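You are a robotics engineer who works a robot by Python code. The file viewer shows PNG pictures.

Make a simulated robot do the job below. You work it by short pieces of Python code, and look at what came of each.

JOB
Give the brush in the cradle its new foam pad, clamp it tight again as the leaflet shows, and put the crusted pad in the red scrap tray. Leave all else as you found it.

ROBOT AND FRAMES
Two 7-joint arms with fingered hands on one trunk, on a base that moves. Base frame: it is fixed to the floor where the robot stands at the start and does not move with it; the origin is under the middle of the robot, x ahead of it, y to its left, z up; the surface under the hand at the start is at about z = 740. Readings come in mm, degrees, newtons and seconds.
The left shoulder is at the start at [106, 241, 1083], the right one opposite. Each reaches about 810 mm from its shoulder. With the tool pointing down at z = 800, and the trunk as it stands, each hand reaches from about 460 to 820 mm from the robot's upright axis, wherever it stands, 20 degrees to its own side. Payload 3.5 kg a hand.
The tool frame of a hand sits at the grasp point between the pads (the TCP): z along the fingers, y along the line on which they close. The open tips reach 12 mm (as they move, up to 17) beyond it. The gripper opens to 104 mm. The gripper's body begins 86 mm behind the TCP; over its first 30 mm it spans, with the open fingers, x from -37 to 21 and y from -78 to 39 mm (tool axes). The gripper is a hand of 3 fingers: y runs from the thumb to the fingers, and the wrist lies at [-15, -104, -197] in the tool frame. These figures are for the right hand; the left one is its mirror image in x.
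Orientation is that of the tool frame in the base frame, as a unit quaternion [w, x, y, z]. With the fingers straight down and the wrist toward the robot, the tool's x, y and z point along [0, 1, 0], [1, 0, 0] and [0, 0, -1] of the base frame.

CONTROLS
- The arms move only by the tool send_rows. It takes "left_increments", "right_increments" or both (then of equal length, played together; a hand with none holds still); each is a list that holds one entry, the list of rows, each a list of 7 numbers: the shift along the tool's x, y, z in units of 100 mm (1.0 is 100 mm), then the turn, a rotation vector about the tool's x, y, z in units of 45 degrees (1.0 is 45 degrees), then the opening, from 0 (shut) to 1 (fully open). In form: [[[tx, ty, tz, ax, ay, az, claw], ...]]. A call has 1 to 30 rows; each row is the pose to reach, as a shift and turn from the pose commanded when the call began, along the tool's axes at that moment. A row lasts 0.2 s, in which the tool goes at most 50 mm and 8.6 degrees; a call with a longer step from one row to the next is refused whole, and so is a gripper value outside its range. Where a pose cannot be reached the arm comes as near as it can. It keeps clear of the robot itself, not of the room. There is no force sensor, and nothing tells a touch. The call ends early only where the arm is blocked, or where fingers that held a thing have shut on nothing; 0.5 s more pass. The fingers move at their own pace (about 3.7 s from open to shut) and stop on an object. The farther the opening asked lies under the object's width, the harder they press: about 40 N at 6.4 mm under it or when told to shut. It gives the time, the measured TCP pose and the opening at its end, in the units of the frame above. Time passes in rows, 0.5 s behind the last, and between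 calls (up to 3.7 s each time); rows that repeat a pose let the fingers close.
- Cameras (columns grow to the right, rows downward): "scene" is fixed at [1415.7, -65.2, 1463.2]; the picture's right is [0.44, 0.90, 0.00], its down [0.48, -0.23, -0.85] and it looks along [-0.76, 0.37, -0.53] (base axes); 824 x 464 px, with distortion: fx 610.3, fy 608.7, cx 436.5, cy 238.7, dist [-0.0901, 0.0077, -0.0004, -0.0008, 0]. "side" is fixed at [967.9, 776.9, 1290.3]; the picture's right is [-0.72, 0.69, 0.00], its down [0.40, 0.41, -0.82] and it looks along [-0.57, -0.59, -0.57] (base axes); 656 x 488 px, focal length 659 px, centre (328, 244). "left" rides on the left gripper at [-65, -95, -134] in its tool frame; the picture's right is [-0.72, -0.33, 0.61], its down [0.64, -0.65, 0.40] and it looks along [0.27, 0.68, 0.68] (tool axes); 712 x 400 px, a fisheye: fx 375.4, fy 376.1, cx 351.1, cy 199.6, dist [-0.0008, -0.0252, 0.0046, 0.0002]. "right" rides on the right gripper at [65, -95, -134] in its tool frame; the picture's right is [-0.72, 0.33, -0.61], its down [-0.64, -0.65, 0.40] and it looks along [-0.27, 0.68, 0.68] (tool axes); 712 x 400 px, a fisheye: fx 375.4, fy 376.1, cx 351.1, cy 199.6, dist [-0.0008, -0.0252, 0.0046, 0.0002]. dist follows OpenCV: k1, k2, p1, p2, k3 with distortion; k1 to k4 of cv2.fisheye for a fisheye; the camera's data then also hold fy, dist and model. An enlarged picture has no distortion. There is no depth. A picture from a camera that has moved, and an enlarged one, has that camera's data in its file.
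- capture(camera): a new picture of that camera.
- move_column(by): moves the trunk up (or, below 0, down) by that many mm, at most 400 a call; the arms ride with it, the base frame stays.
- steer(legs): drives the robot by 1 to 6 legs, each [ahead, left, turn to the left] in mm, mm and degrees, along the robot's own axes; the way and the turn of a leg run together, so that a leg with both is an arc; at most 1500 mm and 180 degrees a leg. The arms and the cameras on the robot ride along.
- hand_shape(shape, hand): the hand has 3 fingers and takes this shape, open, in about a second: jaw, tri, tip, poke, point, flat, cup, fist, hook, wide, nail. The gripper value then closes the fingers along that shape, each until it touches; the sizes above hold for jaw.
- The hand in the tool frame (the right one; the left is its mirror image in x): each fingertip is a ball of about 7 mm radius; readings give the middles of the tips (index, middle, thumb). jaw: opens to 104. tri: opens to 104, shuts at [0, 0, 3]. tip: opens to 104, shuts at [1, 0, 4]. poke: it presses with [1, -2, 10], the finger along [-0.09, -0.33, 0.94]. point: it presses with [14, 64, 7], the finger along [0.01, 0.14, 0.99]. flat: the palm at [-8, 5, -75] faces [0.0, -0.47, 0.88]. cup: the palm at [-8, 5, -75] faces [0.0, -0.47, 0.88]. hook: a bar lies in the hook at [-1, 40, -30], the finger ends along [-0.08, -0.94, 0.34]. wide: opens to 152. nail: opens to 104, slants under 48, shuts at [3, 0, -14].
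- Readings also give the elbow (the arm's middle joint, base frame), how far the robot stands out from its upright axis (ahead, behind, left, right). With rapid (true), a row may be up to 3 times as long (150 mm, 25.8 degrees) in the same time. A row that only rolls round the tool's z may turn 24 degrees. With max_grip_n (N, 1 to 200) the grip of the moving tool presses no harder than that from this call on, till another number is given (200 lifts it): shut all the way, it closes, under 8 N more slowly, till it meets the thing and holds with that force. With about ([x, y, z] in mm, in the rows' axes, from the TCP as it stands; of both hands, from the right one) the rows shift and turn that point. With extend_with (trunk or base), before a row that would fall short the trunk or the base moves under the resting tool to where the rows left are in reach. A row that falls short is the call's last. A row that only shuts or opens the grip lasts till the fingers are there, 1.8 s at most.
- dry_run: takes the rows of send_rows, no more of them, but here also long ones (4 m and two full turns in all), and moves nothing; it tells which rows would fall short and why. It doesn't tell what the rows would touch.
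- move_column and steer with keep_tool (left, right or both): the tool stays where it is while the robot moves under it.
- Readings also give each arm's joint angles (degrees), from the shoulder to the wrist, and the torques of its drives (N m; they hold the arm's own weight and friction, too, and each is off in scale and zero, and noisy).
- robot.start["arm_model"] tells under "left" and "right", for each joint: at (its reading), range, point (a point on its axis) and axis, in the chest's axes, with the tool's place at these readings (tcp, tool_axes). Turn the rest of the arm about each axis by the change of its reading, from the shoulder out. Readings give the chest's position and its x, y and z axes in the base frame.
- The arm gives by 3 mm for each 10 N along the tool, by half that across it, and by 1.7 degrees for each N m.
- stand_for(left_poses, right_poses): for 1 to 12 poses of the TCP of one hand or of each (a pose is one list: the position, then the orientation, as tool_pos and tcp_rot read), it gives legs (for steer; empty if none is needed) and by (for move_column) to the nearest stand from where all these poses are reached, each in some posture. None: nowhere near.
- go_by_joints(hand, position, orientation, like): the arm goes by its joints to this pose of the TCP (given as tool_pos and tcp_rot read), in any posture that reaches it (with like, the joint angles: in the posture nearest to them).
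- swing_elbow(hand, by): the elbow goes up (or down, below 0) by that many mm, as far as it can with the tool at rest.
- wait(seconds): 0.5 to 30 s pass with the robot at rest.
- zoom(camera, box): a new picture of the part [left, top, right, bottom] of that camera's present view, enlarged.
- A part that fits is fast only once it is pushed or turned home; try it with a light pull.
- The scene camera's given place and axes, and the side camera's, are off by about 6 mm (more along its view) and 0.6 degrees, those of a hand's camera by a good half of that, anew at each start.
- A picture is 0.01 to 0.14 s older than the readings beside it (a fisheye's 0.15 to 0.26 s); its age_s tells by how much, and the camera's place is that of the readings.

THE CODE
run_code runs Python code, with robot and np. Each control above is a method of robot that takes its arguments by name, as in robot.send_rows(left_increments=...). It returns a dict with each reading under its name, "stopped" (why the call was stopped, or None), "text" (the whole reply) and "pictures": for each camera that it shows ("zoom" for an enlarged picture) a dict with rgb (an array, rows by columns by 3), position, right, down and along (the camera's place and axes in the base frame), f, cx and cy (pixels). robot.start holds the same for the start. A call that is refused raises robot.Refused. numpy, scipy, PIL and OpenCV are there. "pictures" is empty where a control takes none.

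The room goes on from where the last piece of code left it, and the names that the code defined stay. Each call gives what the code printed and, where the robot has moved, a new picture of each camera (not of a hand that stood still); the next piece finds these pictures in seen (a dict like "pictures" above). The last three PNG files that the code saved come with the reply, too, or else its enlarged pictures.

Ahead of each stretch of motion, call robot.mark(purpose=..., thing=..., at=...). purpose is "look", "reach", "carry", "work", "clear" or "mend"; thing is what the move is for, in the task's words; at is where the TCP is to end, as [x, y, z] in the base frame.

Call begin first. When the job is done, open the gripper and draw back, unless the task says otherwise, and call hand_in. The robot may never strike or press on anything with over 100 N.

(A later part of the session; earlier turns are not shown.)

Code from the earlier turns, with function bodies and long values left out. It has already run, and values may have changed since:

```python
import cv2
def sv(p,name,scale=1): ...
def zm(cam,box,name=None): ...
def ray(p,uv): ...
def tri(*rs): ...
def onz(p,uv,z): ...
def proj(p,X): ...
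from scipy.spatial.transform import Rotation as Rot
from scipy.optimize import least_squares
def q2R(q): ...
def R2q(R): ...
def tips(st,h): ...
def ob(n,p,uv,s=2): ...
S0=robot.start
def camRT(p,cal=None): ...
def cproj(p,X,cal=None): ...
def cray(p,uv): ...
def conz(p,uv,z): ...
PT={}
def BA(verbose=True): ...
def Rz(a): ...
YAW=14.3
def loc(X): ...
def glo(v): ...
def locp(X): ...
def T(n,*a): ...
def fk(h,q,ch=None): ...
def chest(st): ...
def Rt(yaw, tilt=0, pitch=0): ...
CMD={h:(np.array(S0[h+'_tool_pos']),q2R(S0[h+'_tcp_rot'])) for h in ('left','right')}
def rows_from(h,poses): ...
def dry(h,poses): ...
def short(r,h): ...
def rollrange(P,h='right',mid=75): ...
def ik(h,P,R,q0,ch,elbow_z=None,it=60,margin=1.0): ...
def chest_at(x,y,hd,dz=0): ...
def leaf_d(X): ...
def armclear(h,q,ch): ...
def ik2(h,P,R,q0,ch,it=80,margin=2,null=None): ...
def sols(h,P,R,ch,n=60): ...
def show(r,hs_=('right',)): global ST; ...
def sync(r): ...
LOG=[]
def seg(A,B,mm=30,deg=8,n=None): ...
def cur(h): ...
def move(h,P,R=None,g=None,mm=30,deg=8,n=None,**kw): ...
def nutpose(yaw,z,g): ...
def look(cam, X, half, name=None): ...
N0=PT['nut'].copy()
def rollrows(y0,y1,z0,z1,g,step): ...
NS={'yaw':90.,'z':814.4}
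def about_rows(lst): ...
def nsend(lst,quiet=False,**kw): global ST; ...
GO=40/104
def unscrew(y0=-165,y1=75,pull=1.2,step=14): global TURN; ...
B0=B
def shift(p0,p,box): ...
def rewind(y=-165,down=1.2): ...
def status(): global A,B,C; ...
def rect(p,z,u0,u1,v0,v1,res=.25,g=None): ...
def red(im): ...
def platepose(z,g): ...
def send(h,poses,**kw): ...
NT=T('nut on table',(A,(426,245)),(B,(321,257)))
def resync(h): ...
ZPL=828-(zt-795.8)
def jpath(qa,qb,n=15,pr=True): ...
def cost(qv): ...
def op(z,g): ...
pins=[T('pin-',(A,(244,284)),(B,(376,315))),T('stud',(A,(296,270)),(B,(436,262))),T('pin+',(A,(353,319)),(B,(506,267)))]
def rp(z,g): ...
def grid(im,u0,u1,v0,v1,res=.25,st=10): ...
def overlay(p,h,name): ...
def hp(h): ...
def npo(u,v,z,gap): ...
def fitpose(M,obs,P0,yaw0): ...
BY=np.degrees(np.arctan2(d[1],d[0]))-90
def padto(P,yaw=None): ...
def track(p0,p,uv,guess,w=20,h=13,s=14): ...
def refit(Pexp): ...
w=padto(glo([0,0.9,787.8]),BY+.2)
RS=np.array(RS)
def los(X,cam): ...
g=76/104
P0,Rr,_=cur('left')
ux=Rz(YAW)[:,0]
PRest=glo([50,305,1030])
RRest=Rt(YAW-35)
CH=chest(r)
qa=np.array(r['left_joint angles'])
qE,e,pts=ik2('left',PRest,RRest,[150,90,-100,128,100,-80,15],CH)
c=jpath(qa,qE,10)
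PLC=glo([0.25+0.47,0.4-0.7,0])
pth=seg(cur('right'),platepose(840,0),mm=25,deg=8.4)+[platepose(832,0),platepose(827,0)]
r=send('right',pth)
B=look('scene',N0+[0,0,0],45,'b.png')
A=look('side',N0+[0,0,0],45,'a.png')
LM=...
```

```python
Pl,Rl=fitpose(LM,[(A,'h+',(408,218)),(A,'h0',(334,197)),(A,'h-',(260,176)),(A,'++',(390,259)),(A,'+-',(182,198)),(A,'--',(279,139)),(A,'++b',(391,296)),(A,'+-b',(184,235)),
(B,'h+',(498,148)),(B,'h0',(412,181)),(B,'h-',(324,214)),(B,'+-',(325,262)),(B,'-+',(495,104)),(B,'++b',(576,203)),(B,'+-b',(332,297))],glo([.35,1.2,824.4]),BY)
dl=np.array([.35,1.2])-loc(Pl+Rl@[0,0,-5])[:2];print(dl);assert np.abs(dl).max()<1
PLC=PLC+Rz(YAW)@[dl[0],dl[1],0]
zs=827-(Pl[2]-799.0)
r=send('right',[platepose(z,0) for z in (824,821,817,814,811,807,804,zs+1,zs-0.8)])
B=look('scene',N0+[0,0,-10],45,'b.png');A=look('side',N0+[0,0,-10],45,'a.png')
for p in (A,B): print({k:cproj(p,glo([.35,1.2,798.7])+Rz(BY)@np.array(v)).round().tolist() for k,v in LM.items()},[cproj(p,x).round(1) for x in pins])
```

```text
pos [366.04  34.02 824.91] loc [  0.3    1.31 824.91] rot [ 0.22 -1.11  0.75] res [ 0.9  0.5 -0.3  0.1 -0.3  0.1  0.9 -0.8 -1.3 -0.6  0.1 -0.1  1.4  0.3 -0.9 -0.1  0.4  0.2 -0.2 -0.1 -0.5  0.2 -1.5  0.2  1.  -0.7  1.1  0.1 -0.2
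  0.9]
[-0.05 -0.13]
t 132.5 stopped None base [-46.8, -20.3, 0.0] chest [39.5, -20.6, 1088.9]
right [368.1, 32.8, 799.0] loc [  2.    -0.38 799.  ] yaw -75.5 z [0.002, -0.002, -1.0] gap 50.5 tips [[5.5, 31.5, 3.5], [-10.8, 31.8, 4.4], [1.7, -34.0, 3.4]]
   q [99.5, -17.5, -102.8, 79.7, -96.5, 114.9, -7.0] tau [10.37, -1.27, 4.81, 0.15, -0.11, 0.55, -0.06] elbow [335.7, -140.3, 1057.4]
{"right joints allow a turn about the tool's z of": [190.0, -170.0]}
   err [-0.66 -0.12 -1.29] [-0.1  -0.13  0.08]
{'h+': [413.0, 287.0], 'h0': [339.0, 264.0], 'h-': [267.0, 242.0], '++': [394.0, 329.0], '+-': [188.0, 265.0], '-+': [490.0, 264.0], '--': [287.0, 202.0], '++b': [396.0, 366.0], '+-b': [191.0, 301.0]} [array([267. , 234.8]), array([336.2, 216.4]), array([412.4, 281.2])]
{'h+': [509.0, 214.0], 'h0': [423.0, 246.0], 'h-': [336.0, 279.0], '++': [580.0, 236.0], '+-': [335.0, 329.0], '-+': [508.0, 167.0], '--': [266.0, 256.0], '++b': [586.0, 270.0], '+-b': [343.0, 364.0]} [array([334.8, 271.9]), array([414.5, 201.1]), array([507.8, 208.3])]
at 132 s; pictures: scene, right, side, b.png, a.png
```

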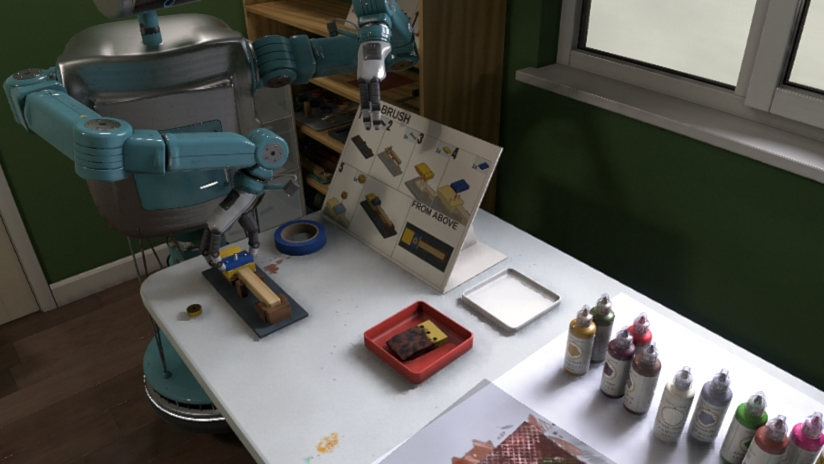

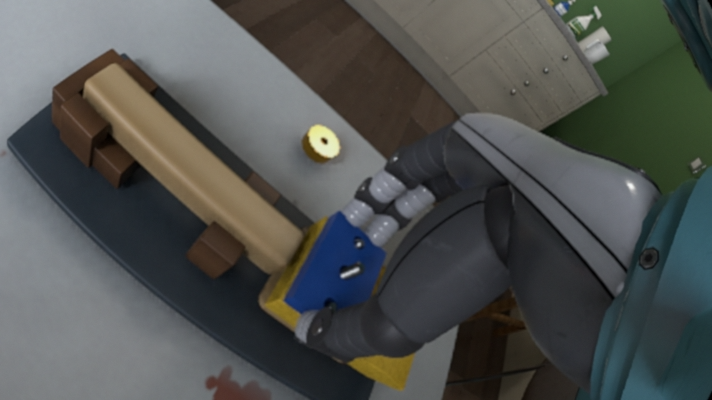

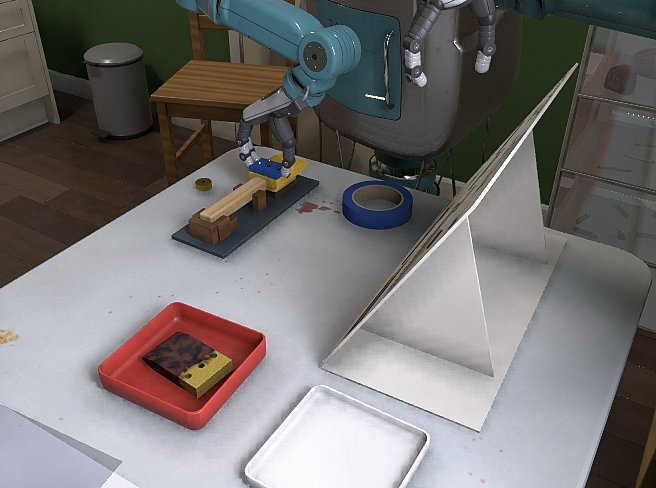

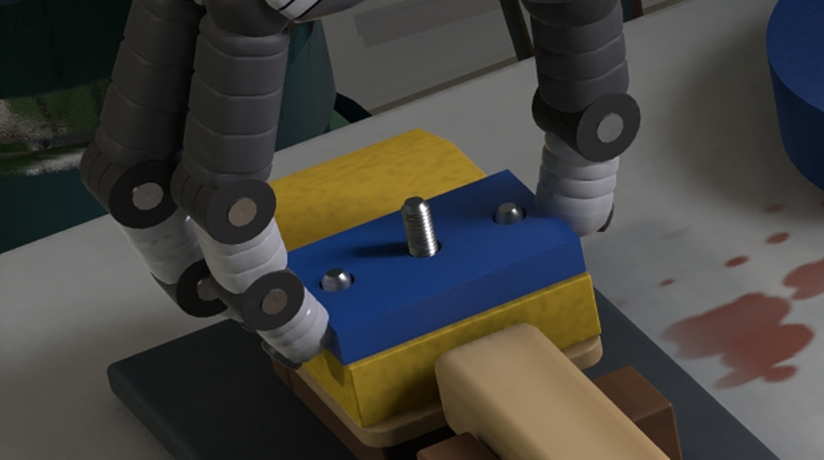

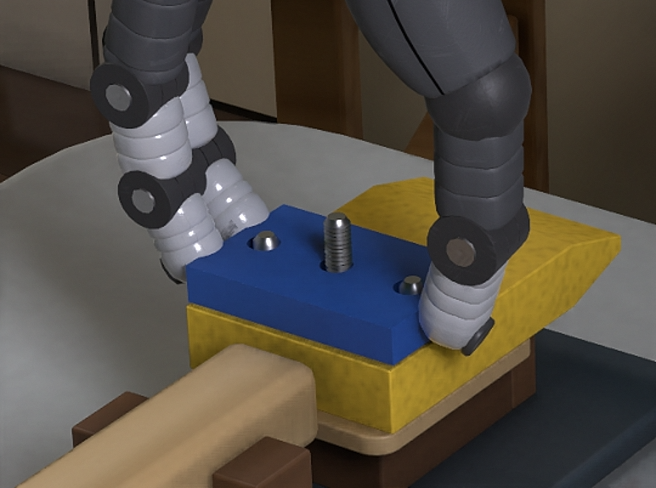

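```python
g=68/104;P0,Rr,_=cur('right')
robot.mark(purpose='clear',thing='blue clamp plate',at=(P0+[0,0,38]).tolist())
r=send('right',[(P0,Rr,g),(P0+[0,0,8],Rr,g),(P0+[0,0,22],Rr,g),(P0+[0,0,38],Rt(YAW-90+5),g)],quiet=True)
A=look('side',NT,30);B=look('scene',NT,30)
RK=Rt(10);g2=42/104
def kp(z,g): return (np.array([NT[0],NT[1],z])-RK@np.array([-1.8,0.6,0]),RK,g)
w1=(glo([18,-60,840]),Rt(-30),g2)
pth=seg(cur('right'),w1,deg=8.4)+seg(w1,kp(795,g2),deg=8.4)+[kp(778,g2)]
robot.mark(purpose='reach',thing='clamp nut of the brush',at=kp(755.7,0)[0].tolist())
r=send('right',pth)
B=look('scene',NT+[0,0,10],40,'b.png');A=look('side',NT+[0,0,10],40,'a.png');C=look('side',N0+[0,0,-10],45,'c.png')
for p in (A,B): print(cproj(p,NT),[cproj(p,t).round() for t in tips(r,'right')])
print([cproj(C,x).round(1) for x in pins])
```

```text
t 137.1 stopped None base [-46.7, -20.3, 0.0] chest [39.7, -20.5, 1088.6]
right [430.2, -63.6, 778.0] loc [  38.36 -109.13  778.  ] yaw 10.1 z [0.002, -0.004, -1.0] gap 41.4 tips [[6.1, 28.8, 4.2], [-10.8, 28.2, 3.8], [0.2, -29.7, 2.8]]
   q [109.7, 21.4, -118.6, 121.5, -139.3, 70.5, -73.7] tau [11.41, -0.29, 5.56, 0.48, -0.5, 0.31, -0.02] elbow [348.2, -346.9, 1100.1]
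{"right joints allow a turn about the tool's z of": [290.0, -60.0]}
   err [ 0.65 -0.36  0.  ] [-0.24 -0.1   0.14]
[338.58 291.06] [array([254., 278.]), array([196., 251.]), array([435., 153.])]
[433.86 274.59] [array([505., 260.]), array([411., 291.]), array([368., 110.])]
[array([267. , 234.8]), array([336.2, 216.4]), array([412.4, 281.2])]
at 137 s; pictures: scene, right, side, b.png, a.png, c.png
```

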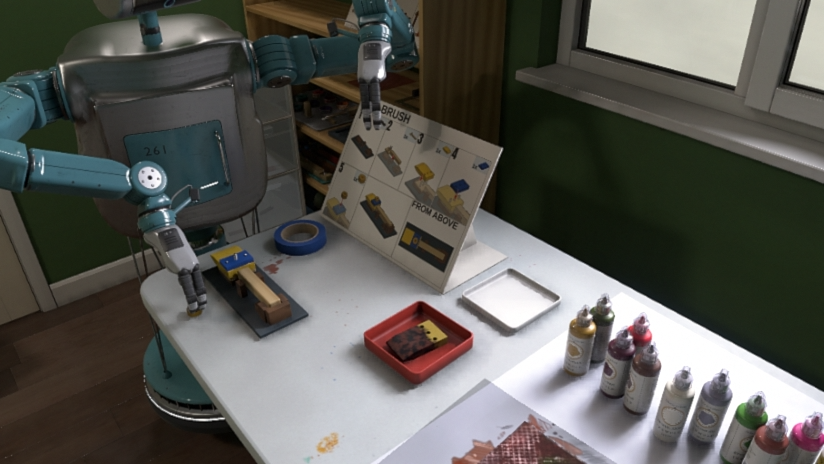

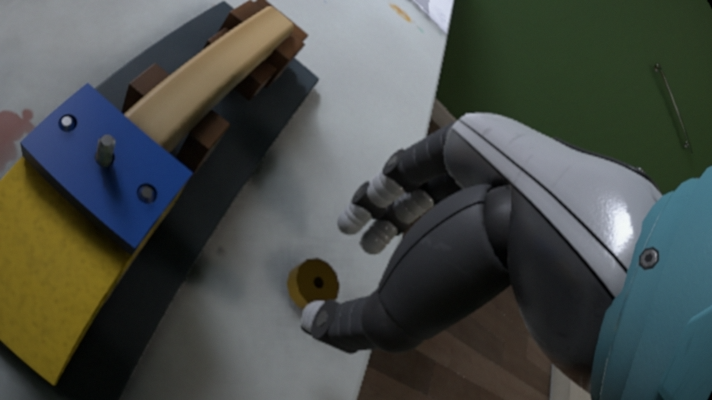

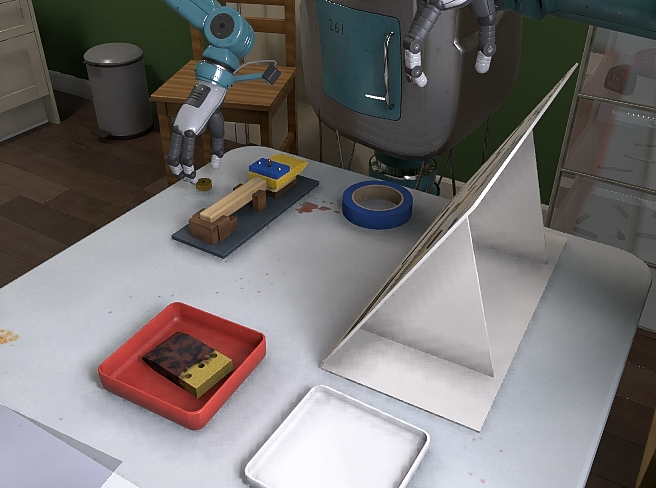

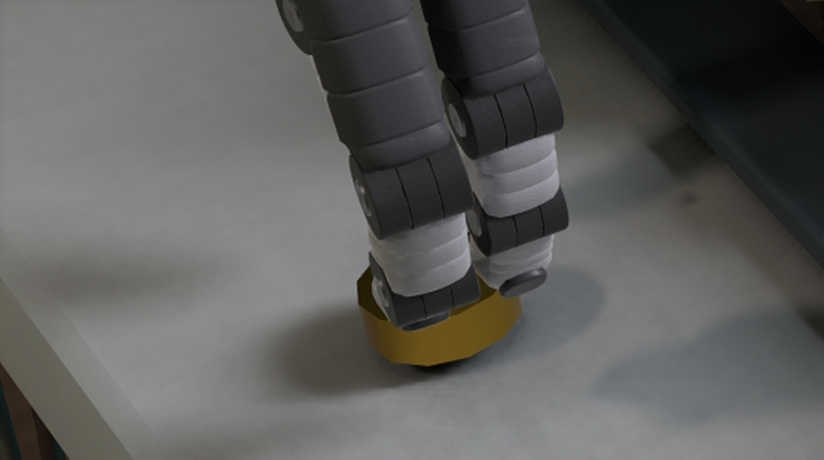

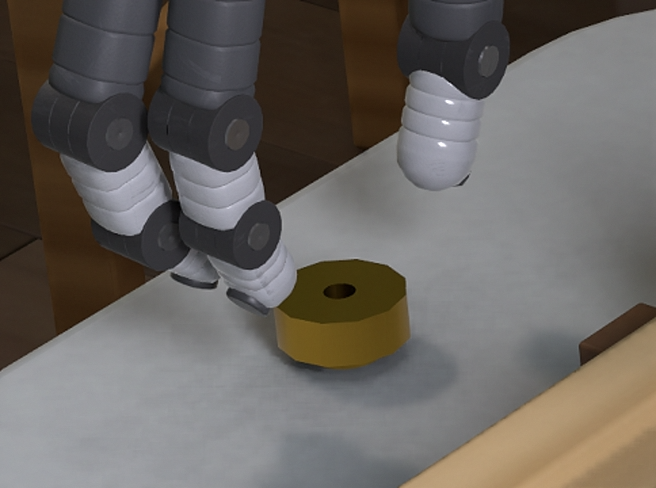

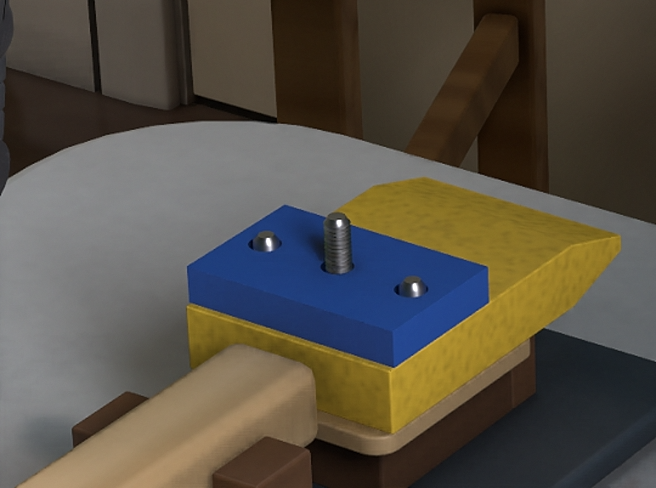

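```python
r=send('right',[kp(767,g2),kp(759,g2),kp(755.5,g2),kp(755.5,0)],max_grip_n=12)
B=look('scene',NT,36,'b.png');A=look('side',NT,36,'a.png');C=look('right',NT,90,'c.png')
for p in (A,B,C): print(cproj(p,NT))
```

```text
t 139.7 stopped None base [-46.8, -20.3, 0.0] chest [39.7, -20.6, 1088.6]
right [429.3, -63.4, 754.5] loc [  37.54 -108.72  754.5 ] yaw 10.1 z [0.002, -0.001, -1.0] gap 20.7 tips [[6.9, 15.6, 3.6], [-11.6, 14.7, 4.2], [0.1, -20.8, 2.7]]
   q [106.7, 20.6, -120.1, 119.6, -142.9, 70.0, -72.5] tau [11.78, -0.06, 5.78, 0.79, -0.52, 0.26, -0.07] elbow [351.2, -343.9, 1081.5]
{"right joints allow a turn about the tool's z of": [290.0, -60.0]}
   err [-0.25 -0.16 -1.  ] [-0.07 -0.09  0.14]
[330.76 246.52]
[413.65 230.08]
[362.35 332.39]
at 140 s; pictures: scene, right, side, b.png, a.png, c.png
```

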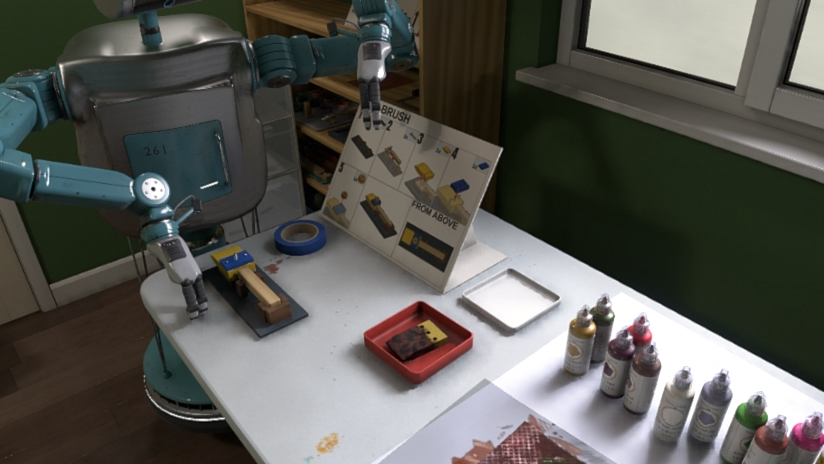

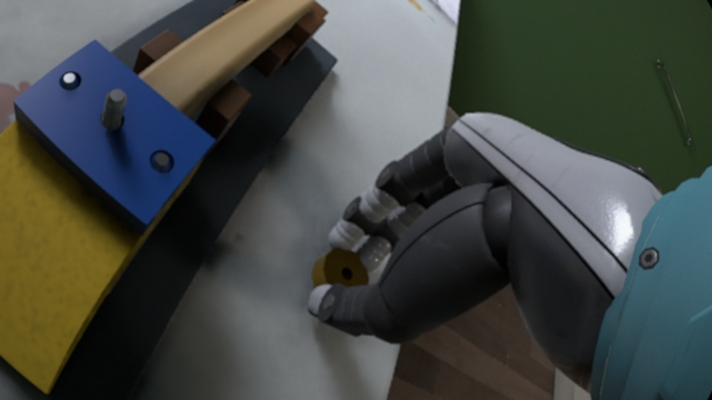

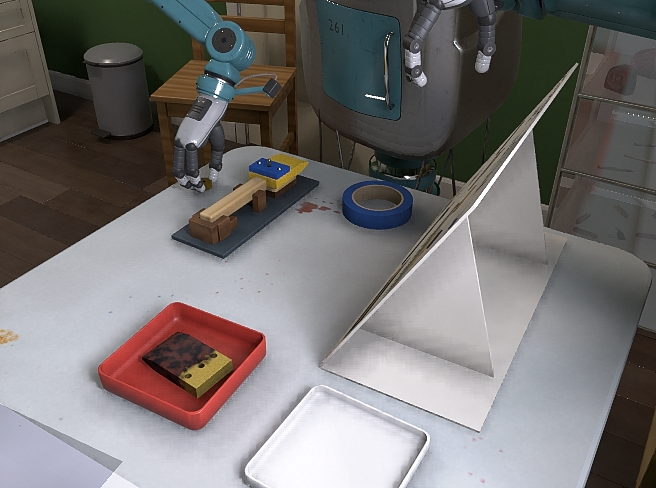

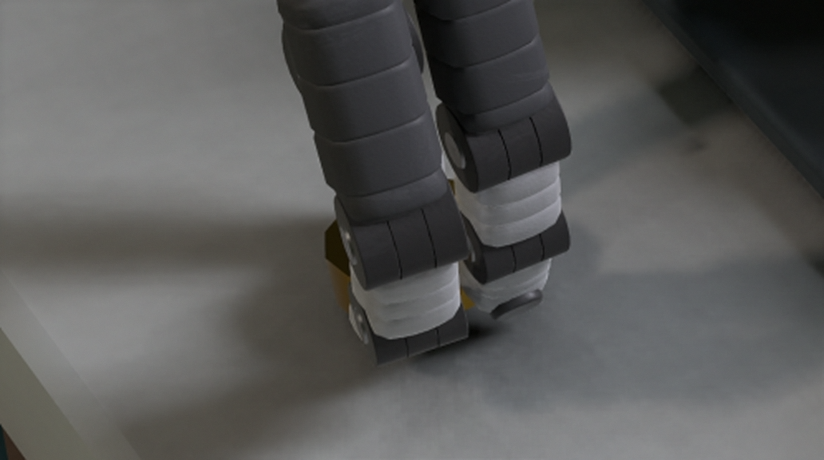

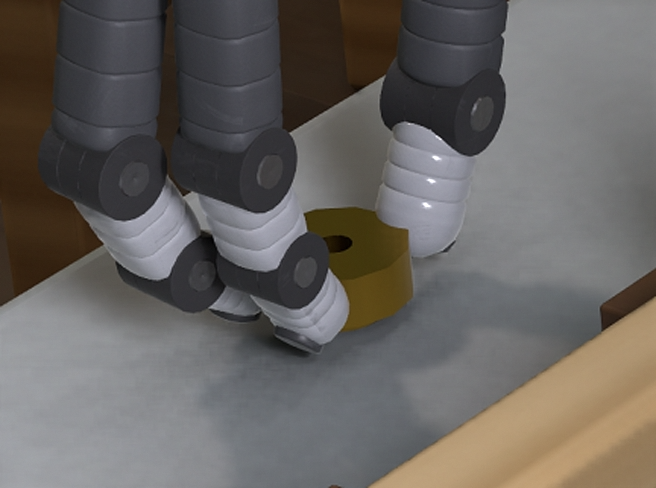

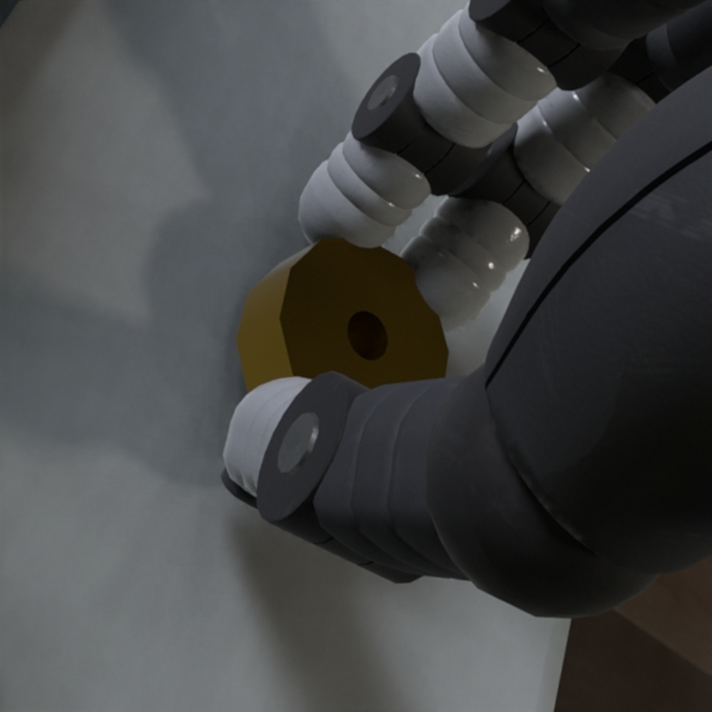

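```python
SC=pins[1].copy()
AX=np.array([-2.0,0.0,0])
def nutpose(yaw,z,g): 
    R=Rt(yaw);return (np.array([SC[0],SC[1],z])-R@AX,R,g)
w0=(kp(790,0)[0],Rt(18),0);w1=(glo([25,-75,830]),Rt(42),0);w2=nutpose(70,842,0)
pth=[kp(763,0),kp(775,0),w0]+seg(w0,w1,deg=8.4)+seg(w1,w2,mm=22,deg=8.4)+[nutpose(76,834,0),nutpose(78,829,0)]
robot.mark(purpose='carry',thing='clamp nut of the brush',at=nutpose(78,817,0)[0].tolist())
r=send('right',pth)
B=look('scene',N0+[0,0,8],30,'b.png');A=look('side',N0+[0,0,8],30,'a.png');C=look('right',N0+[0,0,12],70,'c.png')
for p in (A,B,C): print(cproj(p,[SC[0],SC[1],828.9]),[cproj(p,x).round(1) for x in pins])
```

```text
t 142.6 stopped None base [-46.8, -20.3, 0.0] chest [39.8, -19.9, 1087.2]
right [365.0, 33.8, 828.6] loc [ -0.76   1.35 828.6 ] yaw 77.9 z [0.004, -0.0, -1.0] gap 18.9 tips [[6.9, 15.6, 3.6], [-11.6, 14.7, 4.2], [0.1, -20.8, 2.7]]
   q [125.3, 13.3, -123.5, 115.9, -107.2, 22.5, -143.3] tau [12.34, 1.26, 6.05, -0.66, 0.08, -0.31, -0.12] elbow [345.0, -308.9, 1176.4]
{"right joints allow a turn about the tool's z of": [340.0, 0.0]}
   err [ 0.74 -0.6  -0.4 ] [-0.02 -0.23 -0.06]
[334.09 198.19] [array([236.5, 339.5]), array([340.4, 312. ]), array([454.6, 409. ])]
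[418.41 181.49] [array([320.7, 394.8]), array([440.6, 288.3]), array([581. , 299.2])]
[394.03 314.16] [array([227.2, 570.8]), array([290. , 360.5]), array([243.6, 214.9])]
at 143 s; pictures: scene, right, side, b.png, a.png, c.png
```

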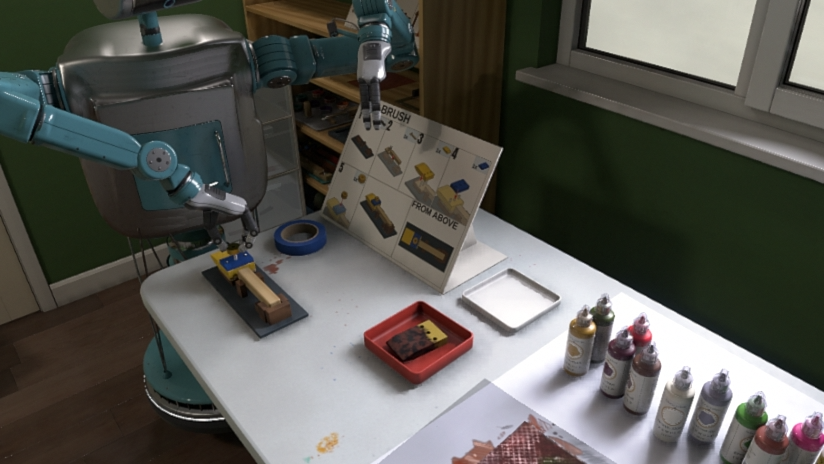

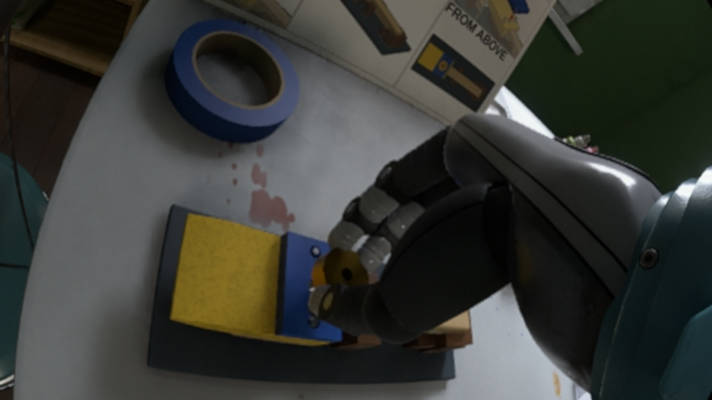

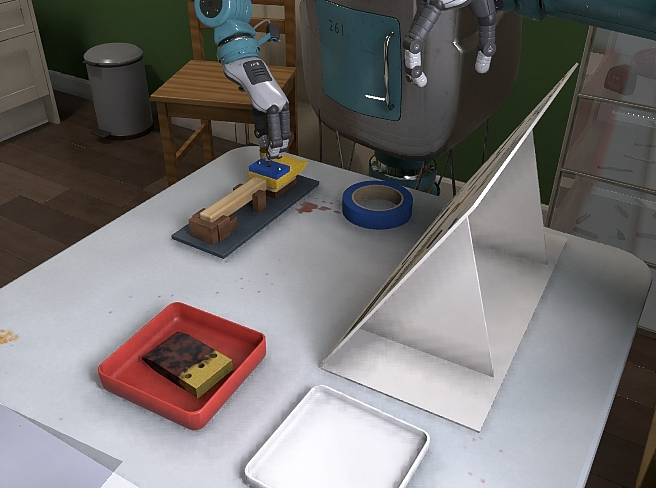

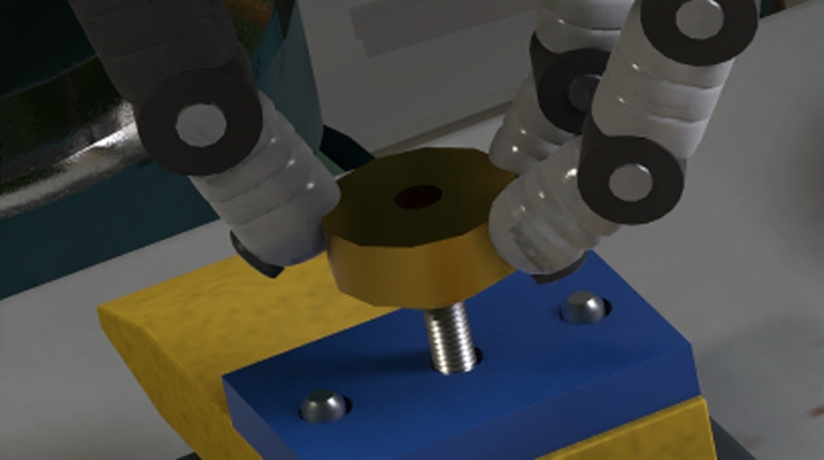

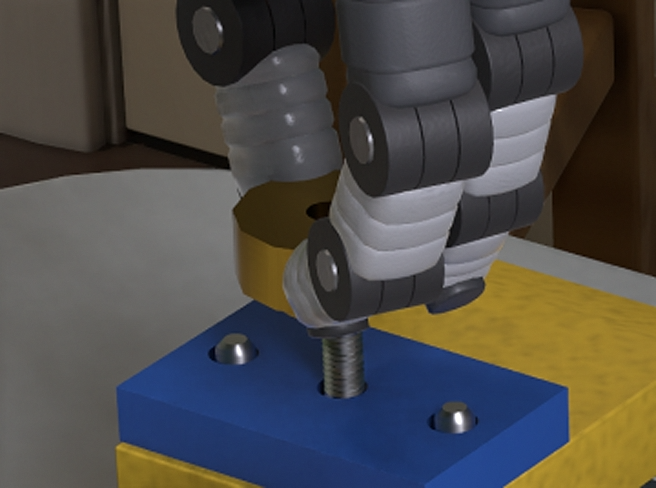

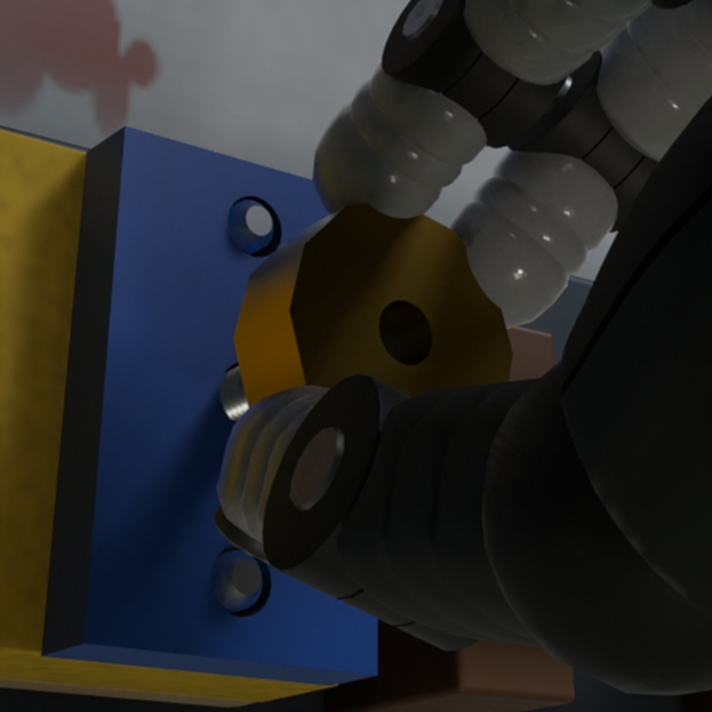

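```python
pm=T('pin-',(A,(235,338)),(B,(321,394)));pp=T('pin+',(A,(454,407)),(B,(582,297)))
cm=T('c--',(A,(244,304)),(B,(222,376)))
cpp=conz(B,(692,344),798.7);cmp_=conz(A,(569,387),798.3);cmm=conz(B,(222,376),798.3);cpm=conz(A,(117,386),798.7)
print([loc(x) for x in (cpp,cmp_,cmm,cpm)])
def refcam(p,pts):
    R0_=np.array([p['right'],p['down'],p['along']]).T
    def mk(x):
        R=R0_@Rot.from_rotvec(np.radians(x[3:])).as_matrix();q=dict(p);q.update(position=p['position']+x[:3],right=R[:,0],down=R[:,1],along=R[:,2]);return q
    s=least_squares(lambda x:np.concatenate([(cproj(mk(x),X)-uv)/2 for X,uv in pts]+[x[:3]/1.2,x[3:]/.3]),np.zeros(6));print(s.x,s.fun.round(1));return mk(s.x)
C2=refcam(C,[(pm,(241,574)),(pp,(259,219)),(cmp_,(126,127)),(cmm,(85,644)),(cpm,(378,675))])
def fitnut(holes,verts,P0):
    def un(x): return P0+x[:3],Rot.from_rotvec(np.radians([x[3],x[4],0])).as_matrix()@Rz(x[5])
    an=np.radians(np.arange(12)*30)
    def f(x):
        P,R=un(x);o=[cproj(p,P)-uv for p,uv in holes]
        for p,uv,low in verts:
            V=P+np.stack([x[6]*np.cos(an),x[6]*np.sin(an),np.full(12,-x[7]*low)],1)@R.T;e=cproj(p,V)-uv;o.append(e[np.argmin((e**2).sum(1))]/1.5)
        return np.concatenate(o+[[(x[6]-14.1)/.3,(x[7]-10.5)/.7]])
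    s=min((least_squares(f,[0,0,0,0,0,a,14.1,10.5],loss='soft_l1') for a in (0,8,15,23)),key=lambda s:s.cost)
    print(s.x,s.fun.round(1));return un(s.x)
h=T('hole',(A,(327,211)),(B,(418,197)),(C2,(405,332)))
Pn,Rn=fitnut([(A,(327,211)),(B,(418,197)),(C2,(405,332))],[(C2,(291,311),0),(C2,(306,243),0),(C2,(512,358),0),(C2,(234,341),1),(C2,(249,279),1),(B,(365,245),0),(B,(418,247),0),(B,(423,148),0),(B,(474,148),0),(B,(375,158),0),(B,(341,291),1),(B,(377,305),1),(B,(428,308),1),(A,(232,208),0),(A,(240,229),0),(A,(271,246),0)],h)
print('top',Pn-SC,'bottom',Pn+Rn@[0,0,-13.6]-SC,Rn[:,2].round(3))
```

```text
pin- [370.88  14.59 800.88] [  0.2  -18.71 800.88] [0.0, 0.0]
pin+ [361.79  53.5  800.64] [  1.    21.24 800.64] [0.0, 0.0]
c-- [359.19   2.92 799.24] [-14.02 -27.13 799.24] [1.0, 1.0]
[array([ 20.01,  28.77, 798.7 ]), array([-16.62,  29.52, 798.3 ]), array([-17.33, -26.23, 798.3 ]), array([ 18.24, -27.14, 798.7 ])]
[-1.71 -0.27  0.79 -0.02 -0.11  0.24] [ 3.6  0.8  1.4  0.5 -1.9 -0.5 -1.9 -1.3 -1.3  0.5 -1.4 -0.2  0.7 -0.1 -0.4  0.8]
hole [367.29  33.56 827.11] [  1.4    0.55 827.11] [0.1, 0.1, 0.2]
[ 0.07  0.09  0.08 -0.72 -0.76 15.62 13.81 10.34] [ 0.1 -0.4  1.7 -1.   0.9  1.  -0.3  0.3 -0.4  2.6 -0.1 -3.5 -0.1  0.1  0.3 -0.4 -0.9 -0.1 -3.  -0.4  1.8 -1.   0.4  0.1  0.1  0.1  0.3  0.2 -0.8
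  0.8 -1.7 -0.2 -0.2  0.7  0.4  1.1  1.3  0.6 -1.  -0.2]
top [ 1.15 -0.34 16.65] bottom [ 1.33 -0.51  3.05] [-0.01  0.01  1.  ]
at 143 s; pictures: none, as the robot has not moved
```

```python
SCt=(pm+pp)/2;off=(Pn+Rn@[0,0,-11]-SCt);off[2]=0
Pcmd=CMD['right'][0]-off
AX=np.array([-2.4,-0.3,0]);SC=Pcmd+Rt(78)@AX;print(SC-SCt)
r=send('right',[nutpose(78,z,0) for z in (828,826.5,825,823,821,819,817.4)])
B=look('scene',N0,28,'b.png');A=look('side',N0,30,'a.png');C=look('right',N0,90,'c.png')
print('plate',shift(B0,B,(170,335,330,420)),'nut',shift(B0,B,(380,208,450,250)))
for p in (A,B): print([cproj(p,[SCt[0],SCt[1],z]).round(1) for z in (816,817)],cproj(p,pm),cproj(p,pp))
```

```text
[-0.97  0.1  28.24]
t 144.2 stopped None base [-46.8, -20.3, 0.0] chest [39.5, -20.0, 1087.4]
right [361.9, 35.3, 818.5] loc [ -3.39   3.57 818.5 ] yaw 77.9 z [0.006, -0.001, -1.0] gap 18.9 tips [[6.9, 15.6, 3.6], [-11.6, 14.7, 4.2], [0.1, -20.8, 2.7]]
   q [122.9, 13.4, -123.2, 115.8, -111.3, 23.4, -141.0] tau [10.68, 0.25, 5.37, -0.85, -0.15, -0.2, -0.01] elbow [342.6, -306.7, 1164.5]
{"right joints allow a turn about the tool's z of": [340.0, 0.0]}
   err [-1.18  0.36  1.1 ] [-0.04 -0.34 -0.06]
plate (6, -5, 0.61) nut (1, -25, 0.93)
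[array([338.1, 229.7]), array([337.7, 223.6])] [235.47 288.4 ] [452.71 356.72]
[array([420.5, 209.3]), array([419.3, 203.2])] [300.89 353.41] [576.08 251.26]
at 144 s; pictures: scene, right, side, b.png, a.png, c.png
```

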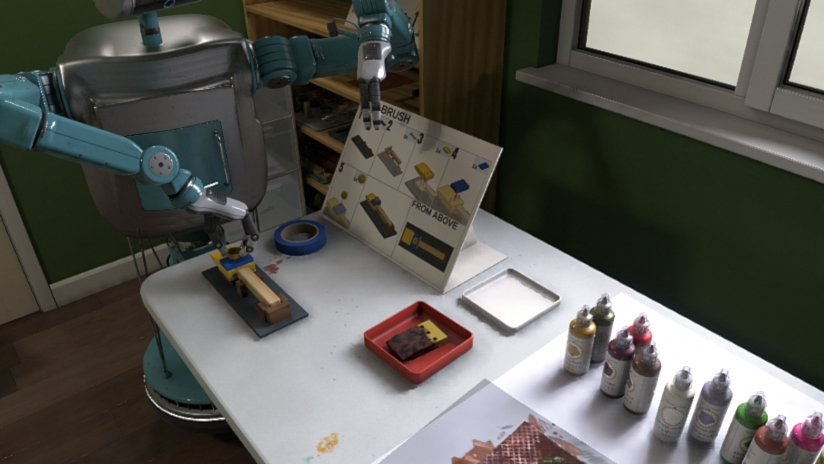

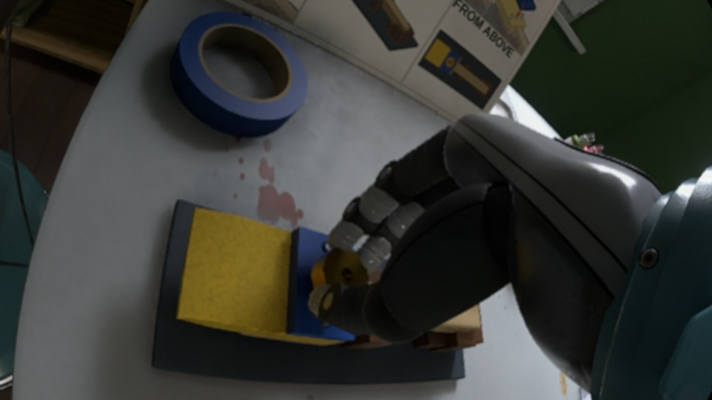

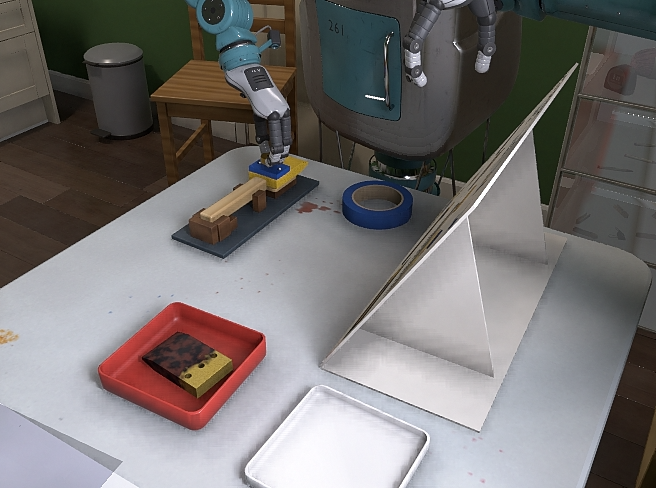

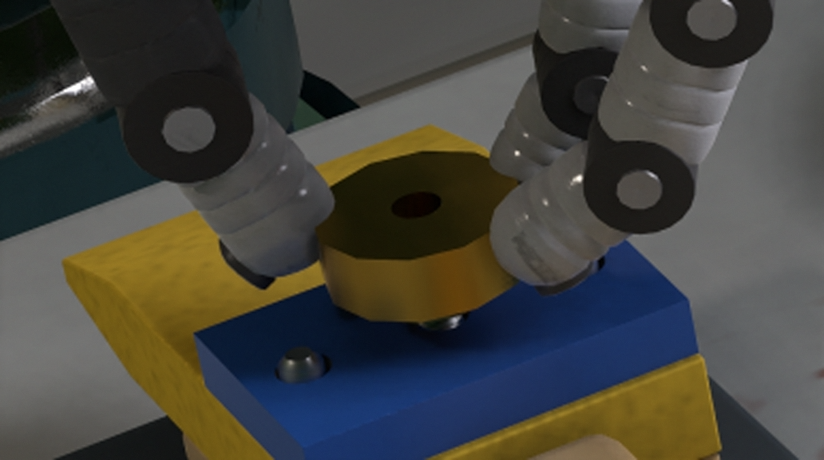

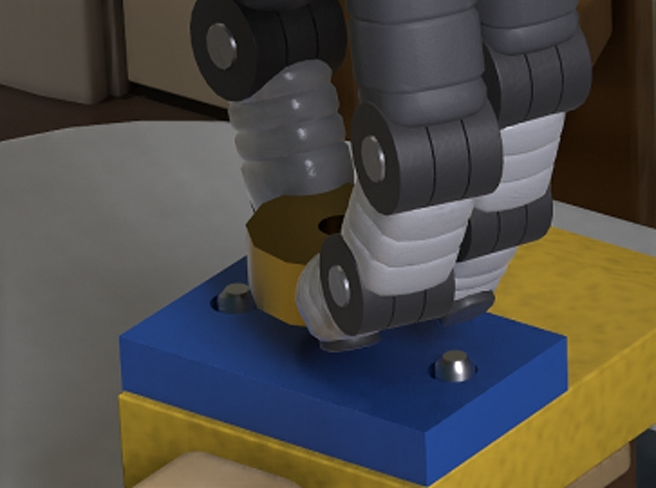

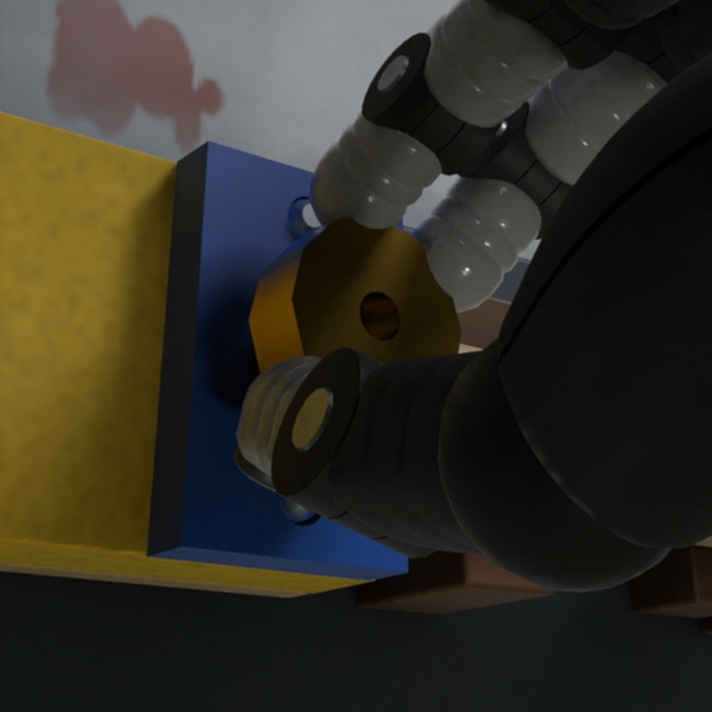

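```python
NS.update(yaw=78.,z=817.4)
SC=SCt.copy()
def about_rows(lst):
    P0,Rr=CMD['right'];c0=P0+Rr@AX;out=[]
    for i,(y,z,g) in enumerate(lst):
        d=np.array([SC[0]-c0[0],SC[1]-c0[1],0])*min(1,(i+1)/min(5,len(lst)));d[2]=z-NS['z']
        out.append([*(Rr.T@d/100).tolist(),0,0,float(-(y-NS['yaw'])/45),float(g)])
    return out
robot.mark(purpose='work',thing='clamp nut of the brush',at=nutpose(-175,816.5,0)[0].tolist())
r=nsend(rollrows(78,-175,817.3,816.5,0,12)[1]);TIN=253
B=look('scene',N0,28,'b.png');A=look('side',N0,30,'a.png');C=look('right',N0,90,'c.png')
for p in (A,B): print([cproj(p,[SCt[0],SCt[1],z]).round(1) for z in (816,817)],cproj(p,pm),cproj(p,pp))
```

```text
t 149.2 stopped None base [-46.8, -20.3, 0.0] chest [40.1, -19.8, 1087.9]
right [364.8, 31.4, 816.4] loc [ -1.54  -0.92 816.4 ] yaw -175.1 z [-0.001, -0.004, -1.0] gap 20.0 tips [[5.5, 15.8, 3.7], [-12.1, 16.5, 4.1], [1.1, -18.8, 2.4]]
   q [96.0, -6.6, -92.6, 64.2, -62.4, 100.1, 68.1] tau [12.85, -1.57, 5.94, 0.9, 0.43, -0.66, -0.19] elbow [353.2, -196.1, 1041.1]
{"right joints allow a turn about the tool's z of": [90.0, -260.0]}
   err [-1.45 -0.23 -0.1 ] [-0.25  0.07 -0.06]
[array([338.1, 229.7]), array([337.7, 223.6])] [235.47 288.4 ] [452.71 356.72]
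[array([420.5, 209.3]), array([419.3, 203.2])] [300.89 353.41] [576.08 251.26]
at 149 s; pictures: scene, right, side, b.png, a.png, c.png
```

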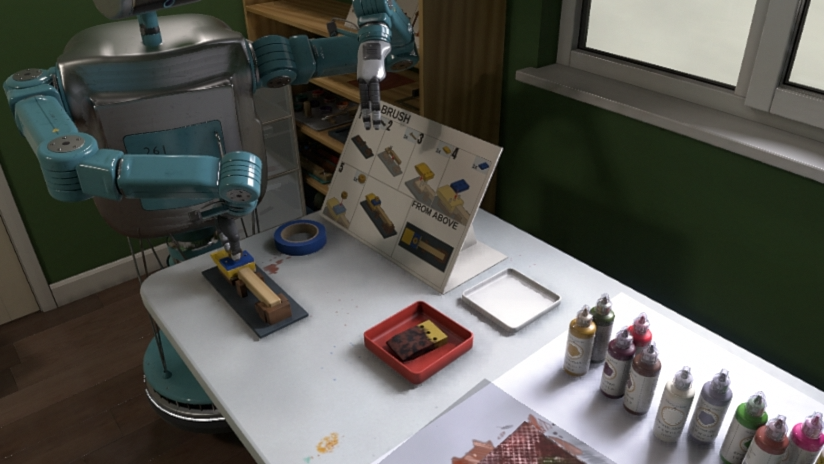

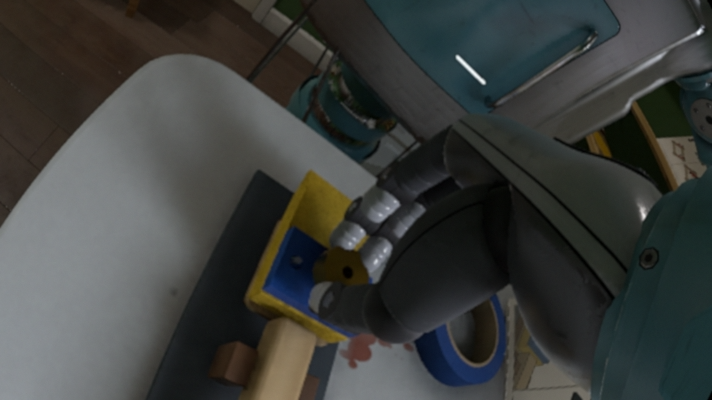

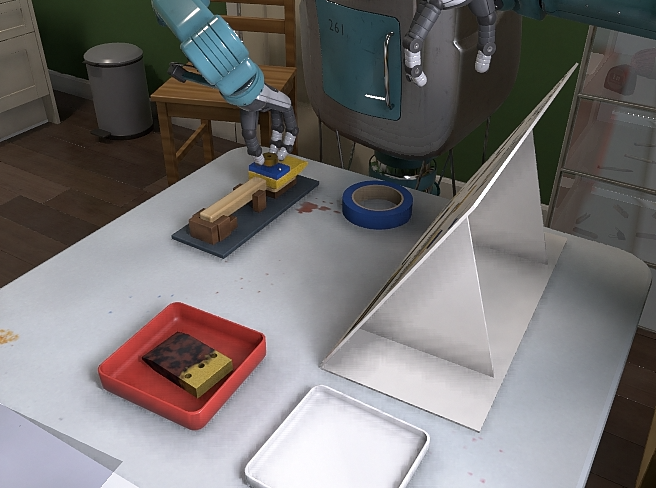

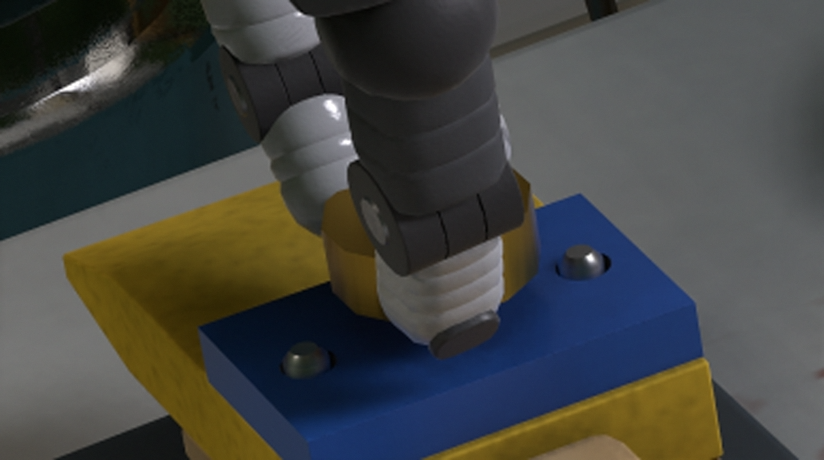

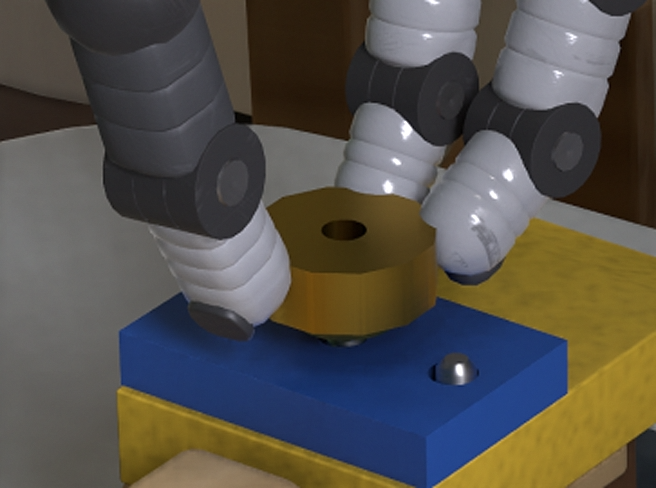

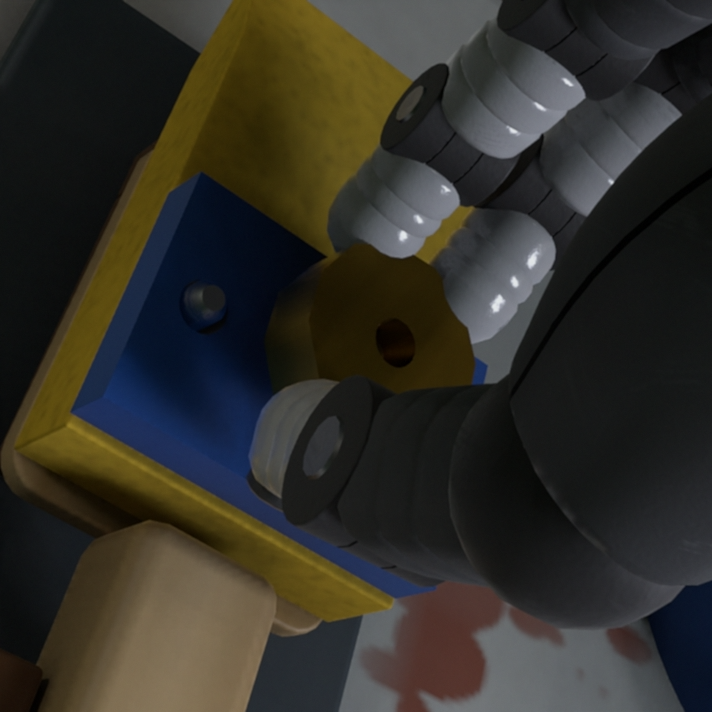

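```python
A1=A
def subshift(p0,p,box,s=32):
    x0,y0,x1,y1=box;t=p0['rgb'][y0:y1,x0:x1]
    m=cv2.matchTemplate(p['rgb'][y0-s:y1+s,x0-s:x1+s],t,cv2.TM_CCOEFF_NORMED);_,v,_,(x,y)=cv2.minMaxLoc(m)
    f=lambda a,b,c:(a-c)/(2*(a-2*b+c))
    try: return np.array([x-s+f(*m[y,x-1:x+2]),y-s+f(*m[y-1:y+2,x]),v])
    except Exception: return np.array([x-s,y-s,v])
def nstat():
    global A,C
    A=look('side',N0,30,'a.png');C=look('right',N0,90,'c.png')
    n=subshift(A1,A,(312,212,375,248));p=subshift(A1,A,(425,346,485,392));d=(n[1]-p[1])/6.1
    print('in',TIN,'nut',n,'pin',p,'down since first stroke %.2f'%d,'expected %.2f'%((TIN-253)/360));return d
def screw(y0=78,y1=-175,step=14,grip=14):
    global TIN
    y,z=NS['yaw'],NS['z']
    robot.mark(purpose='reach',thing='clamp nut of the brush',at=nutpose(y0,z,0)[0].tolist())
    nsend([(y,z,GO)]+rollrows(y,y0,z,z,GO,20)[1],quiet=True)
    z1=z-(y0-y1)/360
    robot.mark(purpose='work',thing='clamp nut of the brush',at=nutpose(y1,z1,0)[0].tolist())
    r=nsend([(y0,z,0)]+rollrows(y0,y1,z,z1,0,step)[1],quiet=True,max_grip_n=grip);TIN+=y0-y1
    return r
for k in range(3):
    r=screw();d=nstat()
    if abs(d-(TIN-253)/360)>.4: break
print('tight reference: nut-pin px',cproj(A,PT['nut'])-cproj(A,PT['pin+']),'first stroke',np.array([343,230])-[455,359.5])
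```

```text
t 153.9 yaw 78 gap 40.7 err [-0.05 -0.64  0.6 ] [-0.11  0.01  0.29] q [116.9, 16.8, -116.9, 115.3, -108.7, 29.9, -148.5]
t 159.8 yaw -175 gap 19.4 err [-0.65 -0.83  0.9 ] [-0.42  0.39 -0.06] q [95.7, -6.8, -92.0, 63.8, -62.8, 100.8, 68.2]
in 506 nut [-0.93  3.89  0.99] pin [-0.48 -0.11  0.99] down since first stroke 0.66 expected 0.70
t 164.3 yaw 78 gap 41.5 err [-0.35  0.36 -0.1 ] [-0.25 -0.2   0.29] q [116.7, 16.6, -117.0, 115.1, -109.1, 30.0, -148.2]
t 170.4 yaw -175 gap 20.5 err [-1.25  0.47 -0.49] [0.   0.   0.11] q [96.1, -6.6, -92.8, 64.2, -62.2, 100.0, 67.7]
in 759 nut [-3.96  8.16  0.98] pin [-2.45 -1.81  0.98] down since first stroke 1.63 expected 1.41
t 174.7 yaw 78 gap 40.2 err [-1.05  0.26 -0.69] [-0.23  0.02  0.29] q [116.8, 16.6, -117.3, 115.2, -109.2, 29.7, -148.0]
t 180.3 yaw -175 gap 19.9 err [-1.25  0.47 -0.29] [-0.39 -0.26 -0.06] q [95.7, -6.7, -92.6, 64.3, -63.0, 100.0, 68.2]
in 1012 nut [-6.53 12.11  0.94] pin [-4.37 -2.97  0.98] down since first stroke 2.47 expected 2.11
tight reference: nut-pin px [-116.01 -105.32] first stroke [-112.  -129.5]
at 180 s; pictures: scene, side, a.png, c.png
```

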